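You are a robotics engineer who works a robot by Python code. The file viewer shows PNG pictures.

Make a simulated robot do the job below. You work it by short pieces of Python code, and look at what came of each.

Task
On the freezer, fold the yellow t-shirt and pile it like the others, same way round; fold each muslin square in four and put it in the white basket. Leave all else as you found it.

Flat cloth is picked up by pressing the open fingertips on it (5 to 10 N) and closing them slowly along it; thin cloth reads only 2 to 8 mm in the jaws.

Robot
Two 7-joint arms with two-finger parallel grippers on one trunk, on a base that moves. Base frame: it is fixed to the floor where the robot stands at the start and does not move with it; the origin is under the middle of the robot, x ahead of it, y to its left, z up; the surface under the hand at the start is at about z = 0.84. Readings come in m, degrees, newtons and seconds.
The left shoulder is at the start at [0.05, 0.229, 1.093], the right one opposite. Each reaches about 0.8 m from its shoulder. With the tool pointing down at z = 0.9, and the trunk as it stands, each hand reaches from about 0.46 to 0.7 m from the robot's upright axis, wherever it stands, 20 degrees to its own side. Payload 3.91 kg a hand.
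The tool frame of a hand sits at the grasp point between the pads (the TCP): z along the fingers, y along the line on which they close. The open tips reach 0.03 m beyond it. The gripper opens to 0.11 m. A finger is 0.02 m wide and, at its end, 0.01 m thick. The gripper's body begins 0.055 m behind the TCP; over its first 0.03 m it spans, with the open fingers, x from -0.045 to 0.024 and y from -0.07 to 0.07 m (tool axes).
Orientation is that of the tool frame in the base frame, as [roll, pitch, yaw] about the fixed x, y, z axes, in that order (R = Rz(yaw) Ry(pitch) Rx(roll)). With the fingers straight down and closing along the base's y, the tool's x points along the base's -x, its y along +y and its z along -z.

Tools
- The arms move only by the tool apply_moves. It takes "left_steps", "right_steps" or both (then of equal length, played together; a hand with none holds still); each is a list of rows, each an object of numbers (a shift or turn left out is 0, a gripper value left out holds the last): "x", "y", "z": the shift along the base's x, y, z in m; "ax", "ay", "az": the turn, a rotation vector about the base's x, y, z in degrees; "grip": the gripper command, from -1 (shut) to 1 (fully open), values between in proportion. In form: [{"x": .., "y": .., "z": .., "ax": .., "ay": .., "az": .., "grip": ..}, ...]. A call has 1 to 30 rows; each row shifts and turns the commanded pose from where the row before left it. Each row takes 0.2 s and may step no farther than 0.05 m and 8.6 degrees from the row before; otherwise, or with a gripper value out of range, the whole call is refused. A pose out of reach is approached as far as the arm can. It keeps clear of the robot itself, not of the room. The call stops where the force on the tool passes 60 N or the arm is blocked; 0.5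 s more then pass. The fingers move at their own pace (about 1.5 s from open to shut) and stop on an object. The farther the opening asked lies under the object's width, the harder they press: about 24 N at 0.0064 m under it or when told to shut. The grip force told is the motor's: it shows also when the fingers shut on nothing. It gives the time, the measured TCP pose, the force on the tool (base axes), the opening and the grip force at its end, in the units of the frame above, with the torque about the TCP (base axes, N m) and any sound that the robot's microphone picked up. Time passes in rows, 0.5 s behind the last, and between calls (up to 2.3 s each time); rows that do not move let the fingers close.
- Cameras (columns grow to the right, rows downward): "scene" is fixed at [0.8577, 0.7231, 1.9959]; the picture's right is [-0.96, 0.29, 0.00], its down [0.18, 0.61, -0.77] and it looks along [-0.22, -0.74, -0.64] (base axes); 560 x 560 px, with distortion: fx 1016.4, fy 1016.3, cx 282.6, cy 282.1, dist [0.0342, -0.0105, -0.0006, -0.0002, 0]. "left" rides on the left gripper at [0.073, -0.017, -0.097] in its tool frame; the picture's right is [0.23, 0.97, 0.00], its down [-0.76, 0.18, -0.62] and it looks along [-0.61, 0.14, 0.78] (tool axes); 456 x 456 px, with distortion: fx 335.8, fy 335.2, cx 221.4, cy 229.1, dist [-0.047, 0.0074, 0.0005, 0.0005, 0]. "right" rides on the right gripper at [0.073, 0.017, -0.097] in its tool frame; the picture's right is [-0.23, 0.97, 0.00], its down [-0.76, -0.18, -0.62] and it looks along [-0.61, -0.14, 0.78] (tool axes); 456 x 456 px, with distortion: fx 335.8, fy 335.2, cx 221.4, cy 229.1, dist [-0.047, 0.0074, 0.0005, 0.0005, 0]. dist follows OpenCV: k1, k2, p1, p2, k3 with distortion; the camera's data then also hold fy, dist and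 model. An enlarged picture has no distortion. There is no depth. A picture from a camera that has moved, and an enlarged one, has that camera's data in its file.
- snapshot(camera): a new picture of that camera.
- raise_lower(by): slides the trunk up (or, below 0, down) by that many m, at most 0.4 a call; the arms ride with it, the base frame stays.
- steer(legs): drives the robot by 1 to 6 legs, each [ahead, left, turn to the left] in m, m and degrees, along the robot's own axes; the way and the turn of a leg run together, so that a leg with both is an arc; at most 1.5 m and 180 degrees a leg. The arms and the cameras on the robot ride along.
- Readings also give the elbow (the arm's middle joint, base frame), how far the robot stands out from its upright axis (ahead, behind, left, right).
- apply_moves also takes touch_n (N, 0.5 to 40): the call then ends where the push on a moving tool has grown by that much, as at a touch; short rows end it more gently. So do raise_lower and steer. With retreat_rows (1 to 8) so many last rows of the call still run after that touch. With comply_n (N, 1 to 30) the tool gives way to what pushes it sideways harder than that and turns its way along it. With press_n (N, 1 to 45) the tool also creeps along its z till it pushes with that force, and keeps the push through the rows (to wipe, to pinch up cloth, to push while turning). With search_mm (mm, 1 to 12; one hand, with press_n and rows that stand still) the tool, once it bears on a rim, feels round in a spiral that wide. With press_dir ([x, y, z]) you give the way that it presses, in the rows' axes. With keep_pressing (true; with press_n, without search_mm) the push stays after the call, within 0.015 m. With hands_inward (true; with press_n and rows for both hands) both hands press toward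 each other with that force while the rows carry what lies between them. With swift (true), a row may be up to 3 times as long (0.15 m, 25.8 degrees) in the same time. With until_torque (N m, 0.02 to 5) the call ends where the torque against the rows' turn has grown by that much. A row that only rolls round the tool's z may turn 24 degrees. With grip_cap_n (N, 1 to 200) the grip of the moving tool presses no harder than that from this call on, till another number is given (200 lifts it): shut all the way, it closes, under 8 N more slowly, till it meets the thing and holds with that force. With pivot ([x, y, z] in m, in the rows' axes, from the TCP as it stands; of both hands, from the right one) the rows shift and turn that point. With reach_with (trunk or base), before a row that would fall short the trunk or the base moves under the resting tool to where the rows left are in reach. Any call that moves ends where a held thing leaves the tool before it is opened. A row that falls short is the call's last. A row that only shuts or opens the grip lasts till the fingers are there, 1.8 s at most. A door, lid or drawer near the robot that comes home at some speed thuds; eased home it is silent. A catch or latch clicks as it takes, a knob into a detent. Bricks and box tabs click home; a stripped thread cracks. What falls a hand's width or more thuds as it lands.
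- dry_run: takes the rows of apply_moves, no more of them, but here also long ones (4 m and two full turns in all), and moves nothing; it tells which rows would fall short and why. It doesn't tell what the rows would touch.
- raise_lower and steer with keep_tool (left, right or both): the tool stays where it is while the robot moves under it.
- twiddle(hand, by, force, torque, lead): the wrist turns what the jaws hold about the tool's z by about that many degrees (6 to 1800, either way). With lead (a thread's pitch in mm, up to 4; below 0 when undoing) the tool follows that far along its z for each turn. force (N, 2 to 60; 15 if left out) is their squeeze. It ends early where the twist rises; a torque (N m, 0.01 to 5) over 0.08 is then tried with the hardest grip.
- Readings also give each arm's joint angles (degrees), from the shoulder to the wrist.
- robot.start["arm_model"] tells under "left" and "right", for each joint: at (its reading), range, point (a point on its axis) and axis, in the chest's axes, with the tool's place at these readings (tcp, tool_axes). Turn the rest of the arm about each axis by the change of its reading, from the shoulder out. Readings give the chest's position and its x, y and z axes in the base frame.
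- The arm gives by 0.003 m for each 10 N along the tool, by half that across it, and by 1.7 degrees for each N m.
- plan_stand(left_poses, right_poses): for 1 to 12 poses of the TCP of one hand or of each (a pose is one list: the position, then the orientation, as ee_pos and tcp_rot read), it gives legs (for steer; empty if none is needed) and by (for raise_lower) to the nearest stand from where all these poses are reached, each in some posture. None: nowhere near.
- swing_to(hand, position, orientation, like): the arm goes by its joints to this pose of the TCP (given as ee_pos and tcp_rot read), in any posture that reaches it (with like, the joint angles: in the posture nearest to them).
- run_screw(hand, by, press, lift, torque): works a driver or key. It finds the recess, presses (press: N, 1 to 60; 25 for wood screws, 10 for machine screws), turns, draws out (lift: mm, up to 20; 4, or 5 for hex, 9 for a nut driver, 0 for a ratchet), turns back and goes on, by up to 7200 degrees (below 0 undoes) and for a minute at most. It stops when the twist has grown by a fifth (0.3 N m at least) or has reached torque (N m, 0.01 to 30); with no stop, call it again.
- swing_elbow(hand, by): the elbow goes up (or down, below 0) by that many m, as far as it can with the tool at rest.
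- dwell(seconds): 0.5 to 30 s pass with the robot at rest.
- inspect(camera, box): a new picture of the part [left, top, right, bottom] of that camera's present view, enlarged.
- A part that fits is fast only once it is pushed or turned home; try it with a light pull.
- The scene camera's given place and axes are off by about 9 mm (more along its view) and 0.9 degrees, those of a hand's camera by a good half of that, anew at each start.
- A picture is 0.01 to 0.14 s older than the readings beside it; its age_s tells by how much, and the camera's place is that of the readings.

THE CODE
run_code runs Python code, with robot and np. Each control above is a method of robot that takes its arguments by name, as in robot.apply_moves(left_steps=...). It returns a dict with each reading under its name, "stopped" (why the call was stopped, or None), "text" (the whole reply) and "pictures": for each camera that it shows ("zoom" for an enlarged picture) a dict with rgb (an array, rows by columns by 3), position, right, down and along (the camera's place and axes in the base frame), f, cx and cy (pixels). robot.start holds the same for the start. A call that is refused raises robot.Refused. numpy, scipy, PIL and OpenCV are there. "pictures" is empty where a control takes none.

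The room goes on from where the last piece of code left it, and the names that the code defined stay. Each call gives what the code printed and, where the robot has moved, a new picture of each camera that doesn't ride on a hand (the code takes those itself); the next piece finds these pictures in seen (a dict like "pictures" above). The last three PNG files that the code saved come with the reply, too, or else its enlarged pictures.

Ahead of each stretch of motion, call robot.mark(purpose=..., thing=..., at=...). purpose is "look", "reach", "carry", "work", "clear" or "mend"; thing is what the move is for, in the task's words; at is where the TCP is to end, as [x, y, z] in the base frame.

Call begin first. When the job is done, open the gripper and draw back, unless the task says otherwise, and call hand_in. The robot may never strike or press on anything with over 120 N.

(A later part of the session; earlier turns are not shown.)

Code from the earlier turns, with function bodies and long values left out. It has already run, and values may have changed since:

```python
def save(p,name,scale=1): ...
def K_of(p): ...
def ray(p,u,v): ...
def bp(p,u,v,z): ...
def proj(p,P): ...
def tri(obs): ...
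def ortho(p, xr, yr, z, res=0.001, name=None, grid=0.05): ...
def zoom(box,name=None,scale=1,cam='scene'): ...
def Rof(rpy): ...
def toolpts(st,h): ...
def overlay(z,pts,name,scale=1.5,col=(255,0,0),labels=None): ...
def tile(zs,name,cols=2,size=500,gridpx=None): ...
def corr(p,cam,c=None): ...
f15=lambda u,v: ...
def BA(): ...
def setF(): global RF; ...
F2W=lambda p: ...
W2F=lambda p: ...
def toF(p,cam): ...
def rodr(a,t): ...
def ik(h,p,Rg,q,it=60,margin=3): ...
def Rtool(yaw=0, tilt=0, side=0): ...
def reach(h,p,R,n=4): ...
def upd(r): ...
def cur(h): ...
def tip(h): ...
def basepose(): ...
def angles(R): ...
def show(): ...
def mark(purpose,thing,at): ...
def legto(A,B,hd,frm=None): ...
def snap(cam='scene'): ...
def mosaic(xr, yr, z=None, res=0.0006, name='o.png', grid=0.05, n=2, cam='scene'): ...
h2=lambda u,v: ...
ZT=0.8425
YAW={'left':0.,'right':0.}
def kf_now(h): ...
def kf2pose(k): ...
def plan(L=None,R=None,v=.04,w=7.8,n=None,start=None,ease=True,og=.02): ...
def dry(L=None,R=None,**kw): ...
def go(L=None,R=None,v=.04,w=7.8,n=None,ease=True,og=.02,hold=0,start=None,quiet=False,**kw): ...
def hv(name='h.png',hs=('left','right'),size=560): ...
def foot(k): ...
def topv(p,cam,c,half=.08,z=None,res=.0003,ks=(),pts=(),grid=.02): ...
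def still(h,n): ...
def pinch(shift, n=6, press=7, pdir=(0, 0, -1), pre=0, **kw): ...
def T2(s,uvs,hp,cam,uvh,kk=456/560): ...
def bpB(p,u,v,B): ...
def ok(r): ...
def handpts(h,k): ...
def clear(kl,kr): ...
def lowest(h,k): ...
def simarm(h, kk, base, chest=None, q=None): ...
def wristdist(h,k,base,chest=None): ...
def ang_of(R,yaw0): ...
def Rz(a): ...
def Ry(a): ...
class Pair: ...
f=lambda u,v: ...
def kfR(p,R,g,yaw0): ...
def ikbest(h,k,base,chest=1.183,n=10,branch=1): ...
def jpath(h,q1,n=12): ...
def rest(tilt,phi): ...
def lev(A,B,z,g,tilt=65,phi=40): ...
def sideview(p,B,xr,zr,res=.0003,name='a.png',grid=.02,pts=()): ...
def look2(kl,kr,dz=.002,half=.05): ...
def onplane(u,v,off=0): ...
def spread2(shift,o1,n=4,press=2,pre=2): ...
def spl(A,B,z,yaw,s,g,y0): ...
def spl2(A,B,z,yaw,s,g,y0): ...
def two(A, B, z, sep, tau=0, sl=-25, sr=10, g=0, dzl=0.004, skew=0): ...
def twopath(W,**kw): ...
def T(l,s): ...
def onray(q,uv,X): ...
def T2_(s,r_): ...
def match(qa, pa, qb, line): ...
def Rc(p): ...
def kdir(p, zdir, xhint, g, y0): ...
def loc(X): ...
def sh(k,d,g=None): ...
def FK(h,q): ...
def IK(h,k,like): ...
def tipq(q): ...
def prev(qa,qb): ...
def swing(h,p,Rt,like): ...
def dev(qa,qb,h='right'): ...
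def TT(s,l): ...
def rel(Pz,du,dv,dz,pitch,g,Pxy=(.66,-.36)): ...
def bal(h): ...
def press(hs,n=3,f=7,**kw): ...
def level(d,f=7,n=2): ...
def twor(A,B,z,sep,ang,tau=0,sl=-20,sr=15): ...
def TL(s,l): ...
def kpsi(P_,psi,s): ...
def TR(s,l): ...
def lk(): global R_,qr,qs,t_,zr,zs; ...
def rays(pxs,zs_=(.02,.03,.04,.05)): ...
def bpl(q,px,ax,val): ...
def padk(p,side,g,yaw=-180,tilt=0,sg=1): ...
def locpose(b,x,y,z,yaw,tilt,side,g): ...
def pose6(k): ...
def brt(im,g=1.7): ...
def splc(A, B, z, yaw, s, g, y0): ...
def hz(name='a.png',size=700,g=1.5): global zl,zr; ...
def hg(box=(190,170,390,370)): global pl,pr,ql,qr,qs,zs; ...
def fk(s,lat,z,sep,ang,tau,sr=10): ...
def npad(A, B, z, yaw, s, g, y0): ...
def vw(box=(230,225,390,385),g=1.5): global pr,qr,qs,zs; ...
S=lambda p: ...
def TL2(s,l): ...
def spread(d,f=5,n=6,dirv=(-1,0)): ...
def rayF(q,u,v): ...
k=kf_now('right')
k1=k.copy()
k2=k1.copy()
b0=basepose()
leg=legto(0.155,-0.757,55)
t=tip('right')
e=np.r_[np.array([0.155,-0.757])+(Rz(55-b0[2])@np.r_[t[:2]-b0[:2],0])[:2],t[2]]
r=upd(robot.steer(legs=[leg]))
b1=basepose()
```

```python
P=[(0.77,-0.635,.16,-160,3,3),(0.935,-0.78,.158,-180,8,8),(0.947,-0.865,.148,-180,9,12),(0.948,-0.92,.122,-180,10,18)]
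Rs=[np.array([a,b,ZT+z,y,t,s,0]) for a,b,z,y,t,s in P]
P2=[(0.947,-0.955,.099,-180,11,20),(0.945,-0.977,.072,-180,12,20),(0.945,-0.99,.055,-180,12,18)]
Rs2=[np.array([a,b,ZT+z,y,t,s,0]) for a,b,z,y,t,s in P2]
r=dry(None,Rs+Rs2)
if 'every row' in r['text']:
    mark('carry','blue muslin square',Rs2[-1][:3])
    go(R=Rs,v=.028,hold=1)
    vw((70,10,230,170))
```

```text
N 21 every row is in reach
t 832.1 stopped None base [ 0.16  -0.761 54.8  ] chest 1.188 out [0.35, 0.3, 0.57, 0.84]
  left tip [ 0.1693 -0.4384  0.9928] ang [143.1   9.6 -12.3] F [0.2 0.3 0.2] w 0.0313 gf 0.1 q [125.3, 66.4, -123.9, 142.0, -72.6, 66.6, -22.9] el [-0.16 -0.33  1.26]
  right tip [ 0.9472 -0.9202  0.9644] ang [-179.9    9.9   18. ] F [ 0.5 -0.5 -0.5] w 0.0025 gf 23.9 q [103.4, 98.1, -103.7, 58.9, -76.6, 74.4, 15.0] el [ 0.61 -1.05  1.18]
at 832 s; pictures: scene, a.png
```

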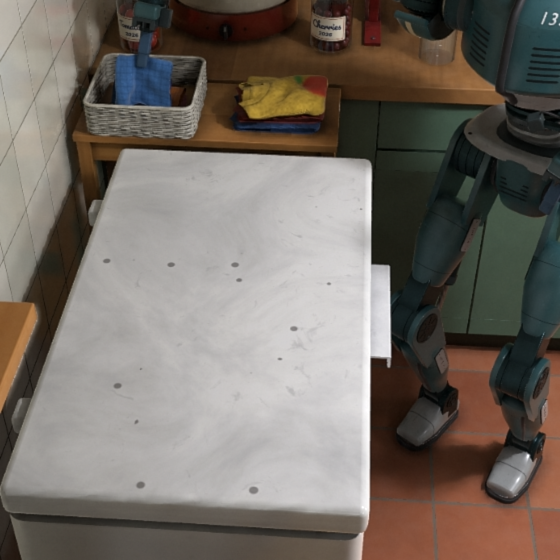

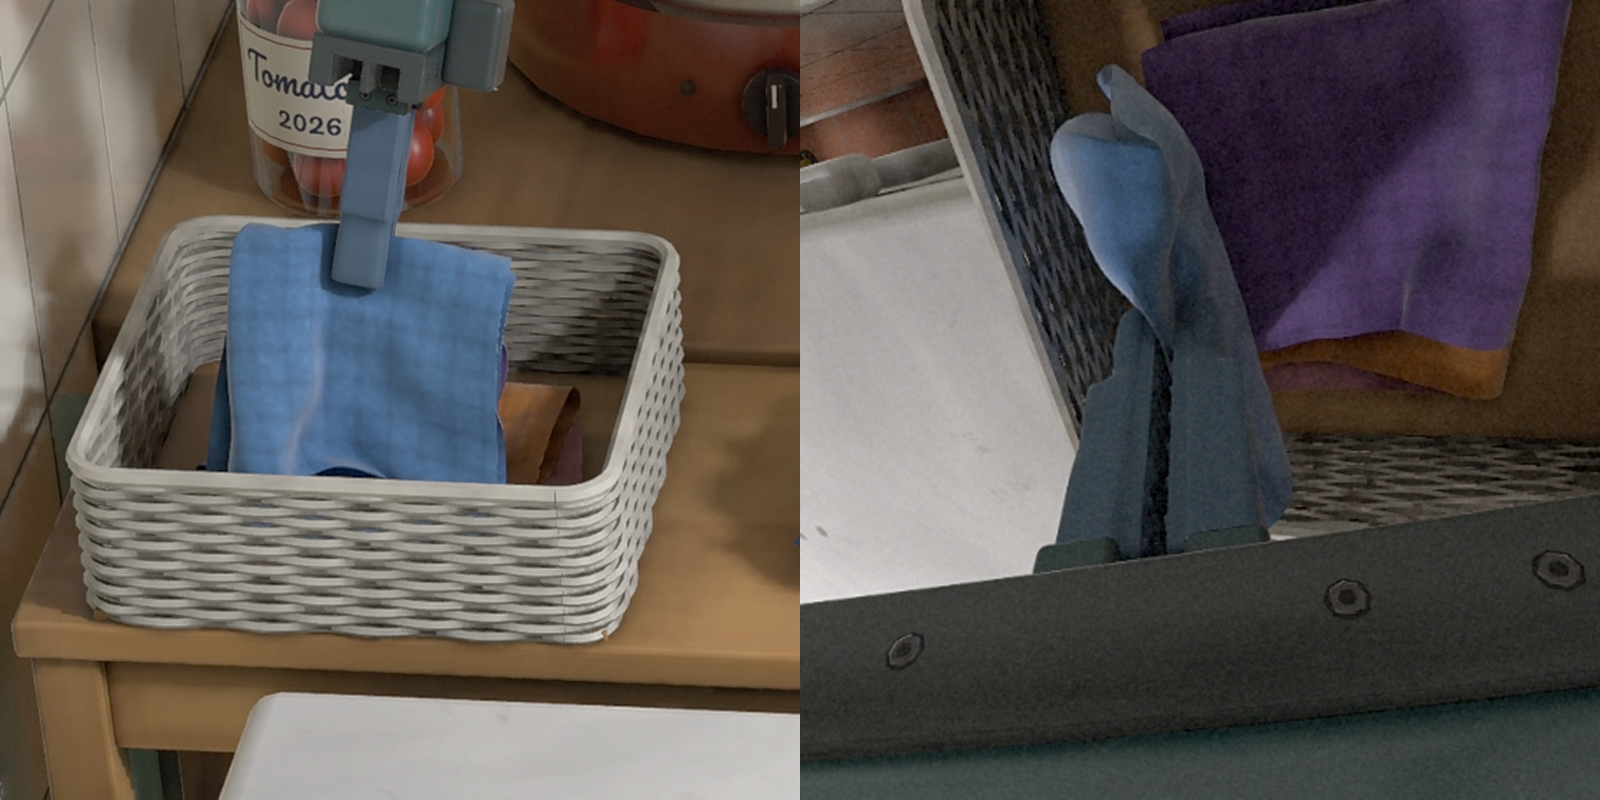

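```python
mark('carry','blue muslin square',Rs2[-1][:3])
go(R=Rs2,v=.014,hold=1)
vw((70,10,230,170))
```

```text
t 834.4 stopped None base [ 0.16  -0.761 54.8  ] chest 1.188 out [0.34, 0.3, 0.57, 0.87]
  left tip [ 0.1693 -0.4384  0.9928] ang [143.1   9.6 -12.3] F [0.1 0.3 0.4] w 0.0313 gf 0.0 q [125.3, 66.4, -123.9, 142.0, -72.6, 66.6, -22.9] el [-0.16 -0.33  1.26]
  right tip [ 0.9449 -0.9902  0.8975] ang [180.   12.3  18. ] F [ 0.7 -0.1 -0.5] w 0.0025 gf 23.9 q [105.3, 101.0, -119.6, 51.0, -64.6, 63.8, 0.5] el [ 0.6  -1.06  1.17]
at 834 s; pictures: scene, a.png
```

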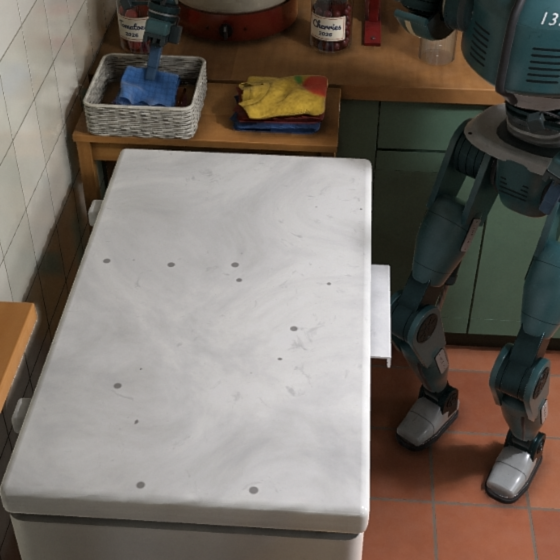

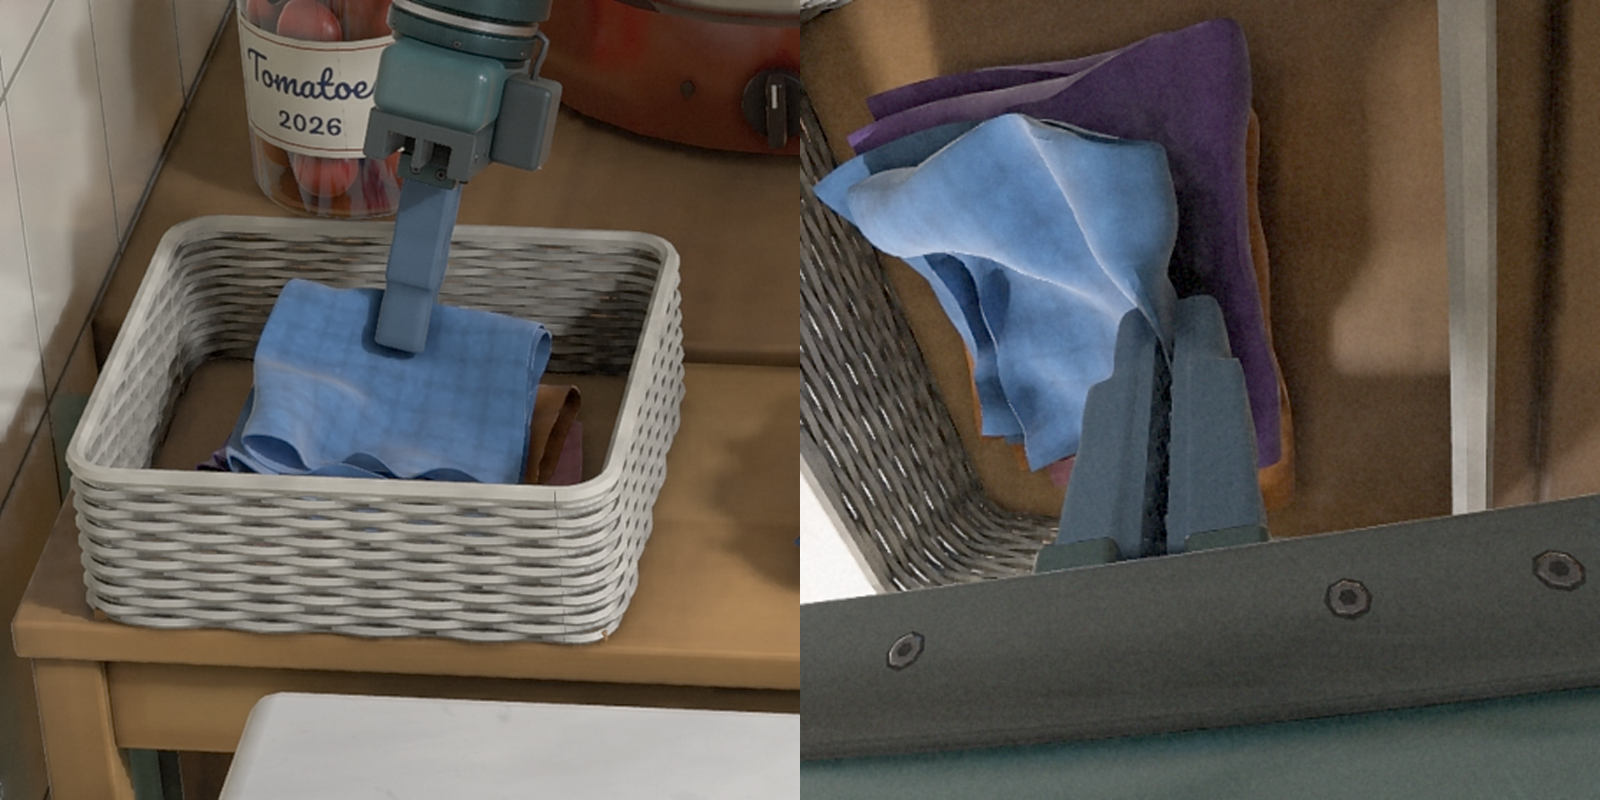

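```python
k0=Rs2[-1].copy(); k0[1]-=.008; k0[6]=.026
P=[(0.945,-1.004,.083,-180,12,18,.028),(0.943,-0.992,.115,-180,11,16,.03),(0.935,-0.945,.155,-180,9,12,.034)]
Rs3=[np.array([a,b,ZT+z,y,t,s,g]) for a,b,z,y,t,s,g in P]
mark('clear','blue muslin square',Rs3[-1][:3])
go(R=[k0],n=4,quiet=True,grip_cap_n=200)
go(R=Rs3,v=.018,hold=1)
vw((70,10,230,170))
```

```text
t 837.8 stopped None base [ 0.16  -0.761 54.8  ] chest 1.1887 out [0.34, 0.3, 0.57, 0.83]
  left tip [ 0.1693 -0.4384  0.9928] ang [143.    9.5 -12.3] F [0.2 0.2 0.3] w 0.0313 gf 0.1 q [125.2, 66.4, -123.9, 142.0, -72.8, 66.5, -22.9] el [-0.16 -0.33  1.26]
  right tip [ 0.9353 -0.945   0.9977] ang [-179.9    8.9   12.1] F [ 0.5 -0.5 -0.4] w 0.0346 gf 0.1 q [104.8, 99.7, -95.9, 61.7, -87.4, 84.5, 17.4] el [ 0.61 -1.06  1.18]
at 838 s; pictures: scene, a.png
```

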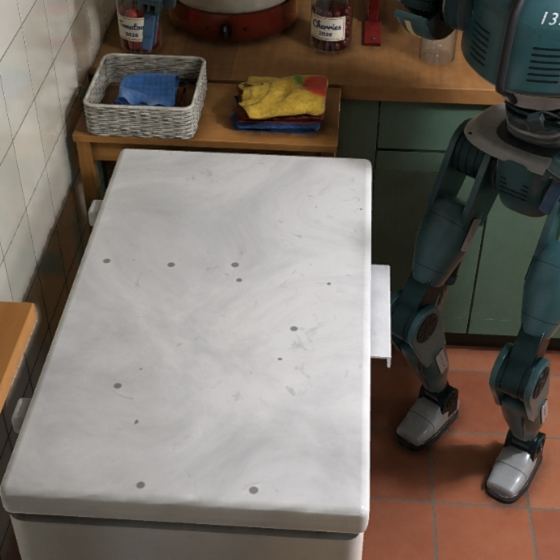

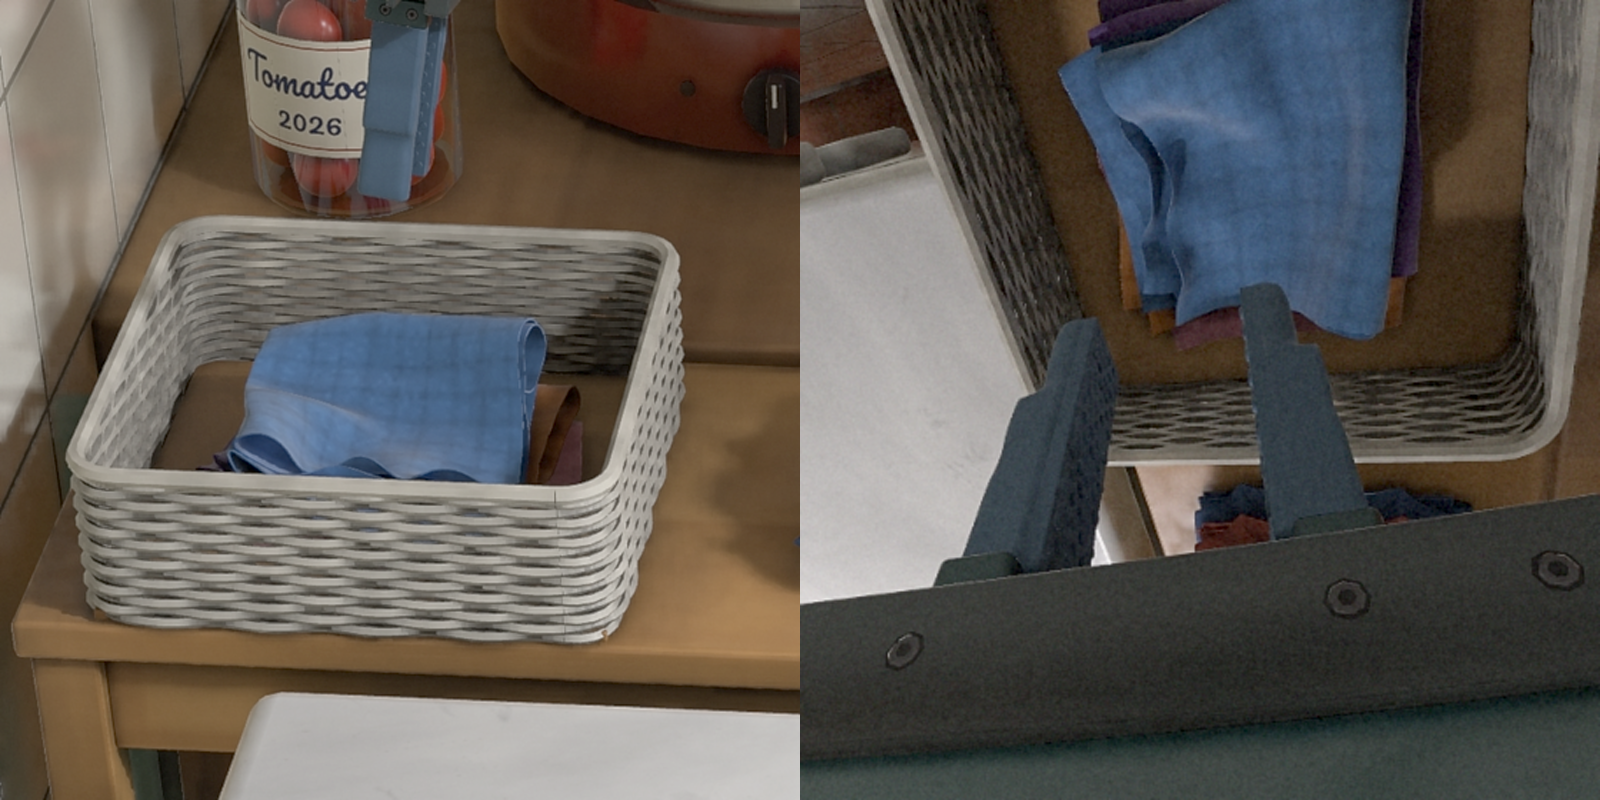

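```python
s0=robot.start['pictures']['scene']['rgb']; s1=snap('scene')['rgb']
tile([s0,s1],'a.png',size=840)
z=zoom((220,30,350,160)); tile([brt(z['rgb'],1.3)],'b.png',size=800,cols=1)
```

```text
at 838 s; pictures: a.png, b.png
```

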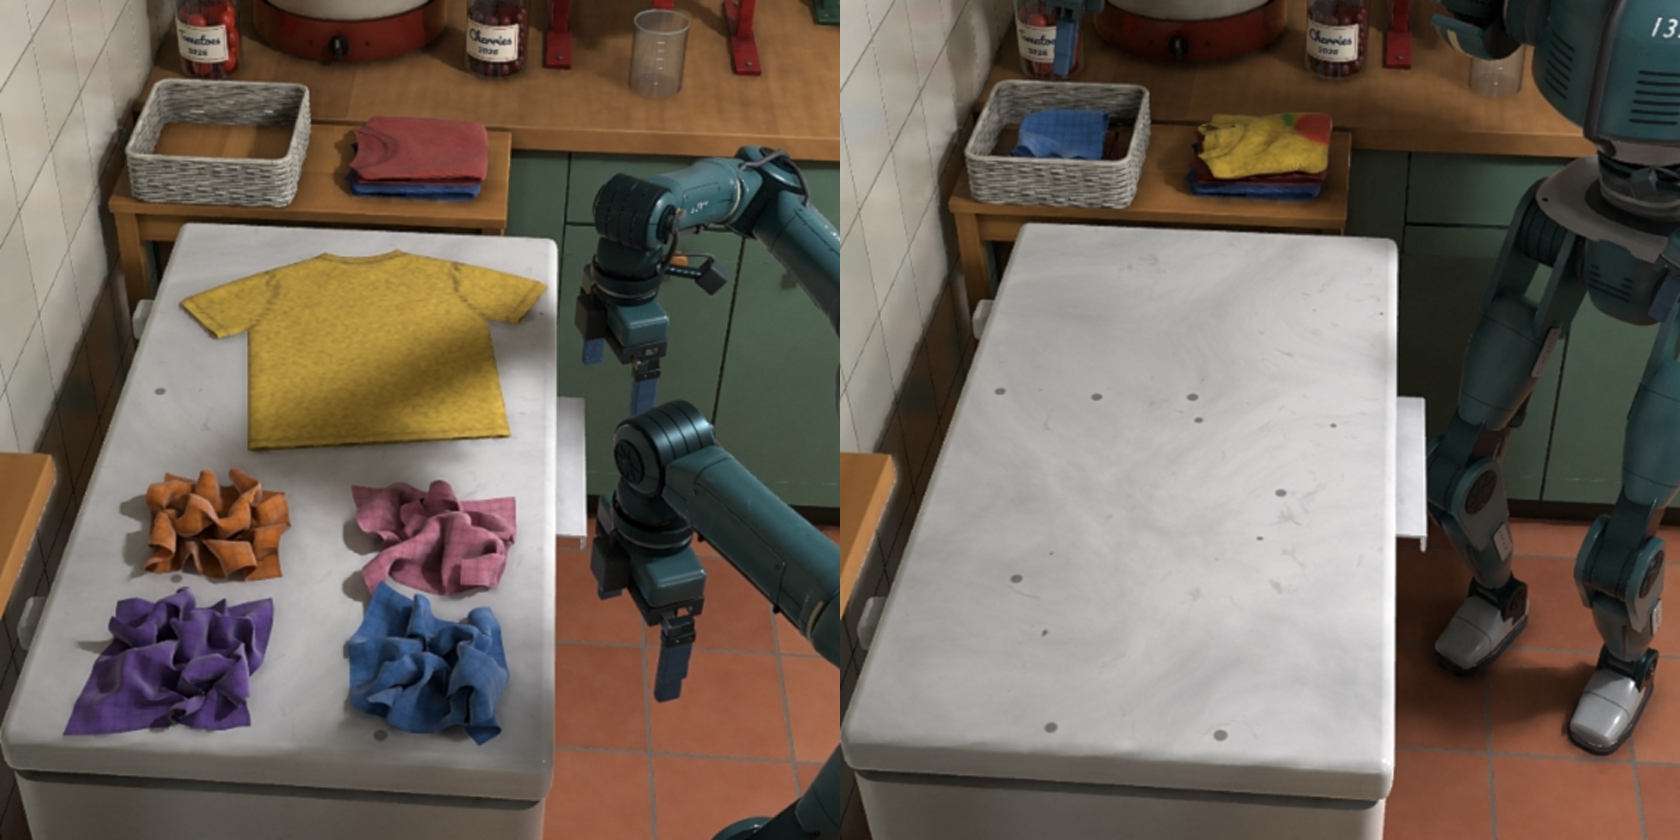

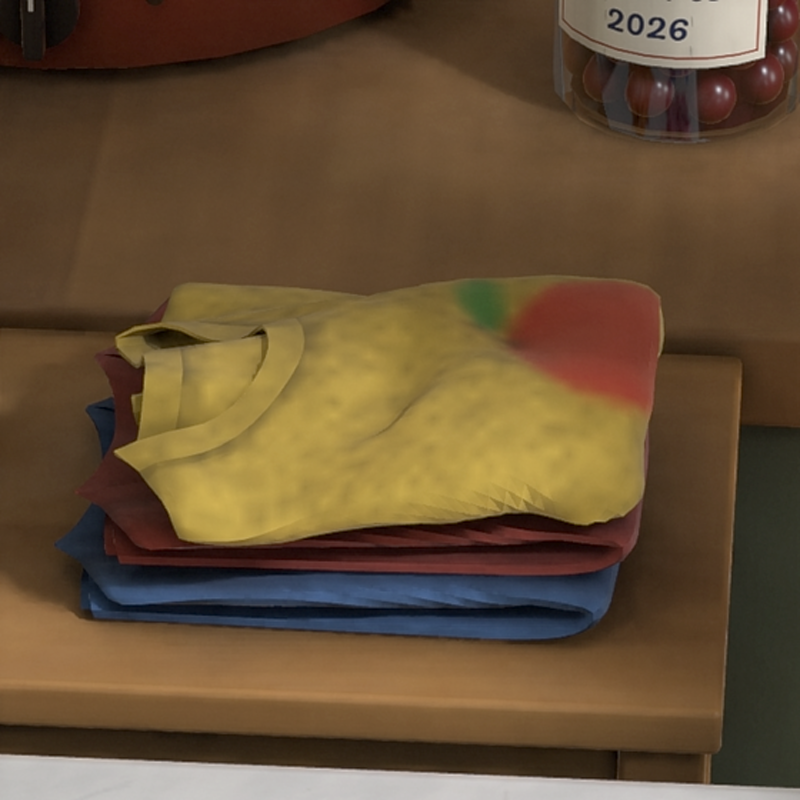

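```python
Rs4=[np.array([0.88,-0.80,ZT+.20,-172,6,6,.07]),np.array([0.72,-0.63,ZT+.21,-152,2,2,.10]),np.array([0.55,-0.52,ZT+.20,-128,0,0,.11])]
kl=kf_now('left'); Ls4=[kl.copy() for _ in Rs4]
for k,g in zip(Ls4,(.07,.10,.11)): k[6]=g
r=dry(Ls4,Rs4); print([round(clear(a,b),3) for a,b in zip(Ls4,Rs4)])
if 'every row' in r['text']:
    mark('clear','white basket',Rs4[-1][:3])
    go(Ls4,Rs4,v=.04,hold=1)
    z1=zoom((70,30,220,180)); z2=zoom((215,30,355,170)); tile([brt(z1['rgb'],1.3),brt(z2['rgb'],1.3)],'a.png',size=750)
```

```text
N 17 every row is in reach
[np.float64(0.643), np.float64(0.424), np.float64(0.231)]
t 841.8 stopped None base [ 0.16  -0.761 54.8  ] chest 1.1871 out [0.52, 0.3, 0.57, 0.5]
  left tip [ 0.1695 -0.4383  0.9928] ang [143.1   9.4 -12.1] F [0.  0.2 0.2] w 0.1096 gf 0.0 q [125.4, 66.2, -123.7, 141.9, -72.4, 66.8, -22.7] el [-0.16 -0.33  1.26]
  right tip [ 0.5494 -0.5198  1.0426] ang [-128.   -0.    0.] F [ 0.7 -0.5  0. ] w 0.1098 gf 0.0 q [102.9, 46.2, -91.8, 109.8, -79.0, 94.1, 66.7] el [ 0.68 -0.79  1.24]
at 842 s; pictures: scene, a.png
```

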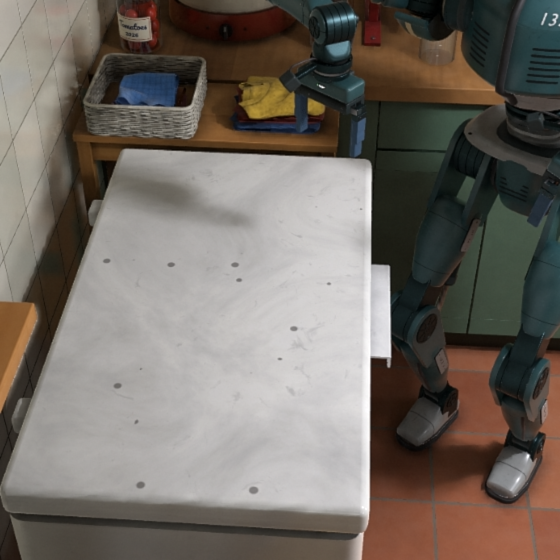

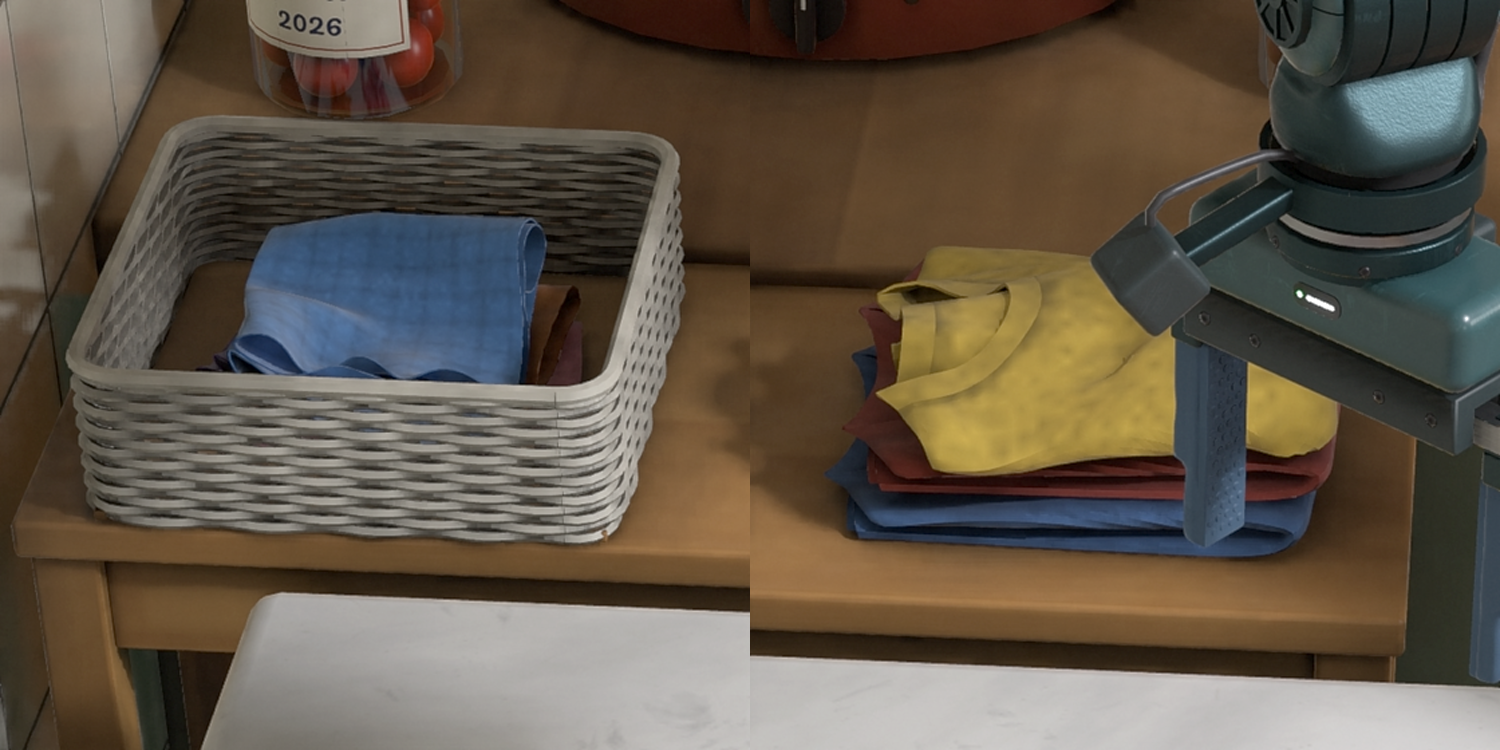

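Request:
hand_in()

```text
Handed in.
```

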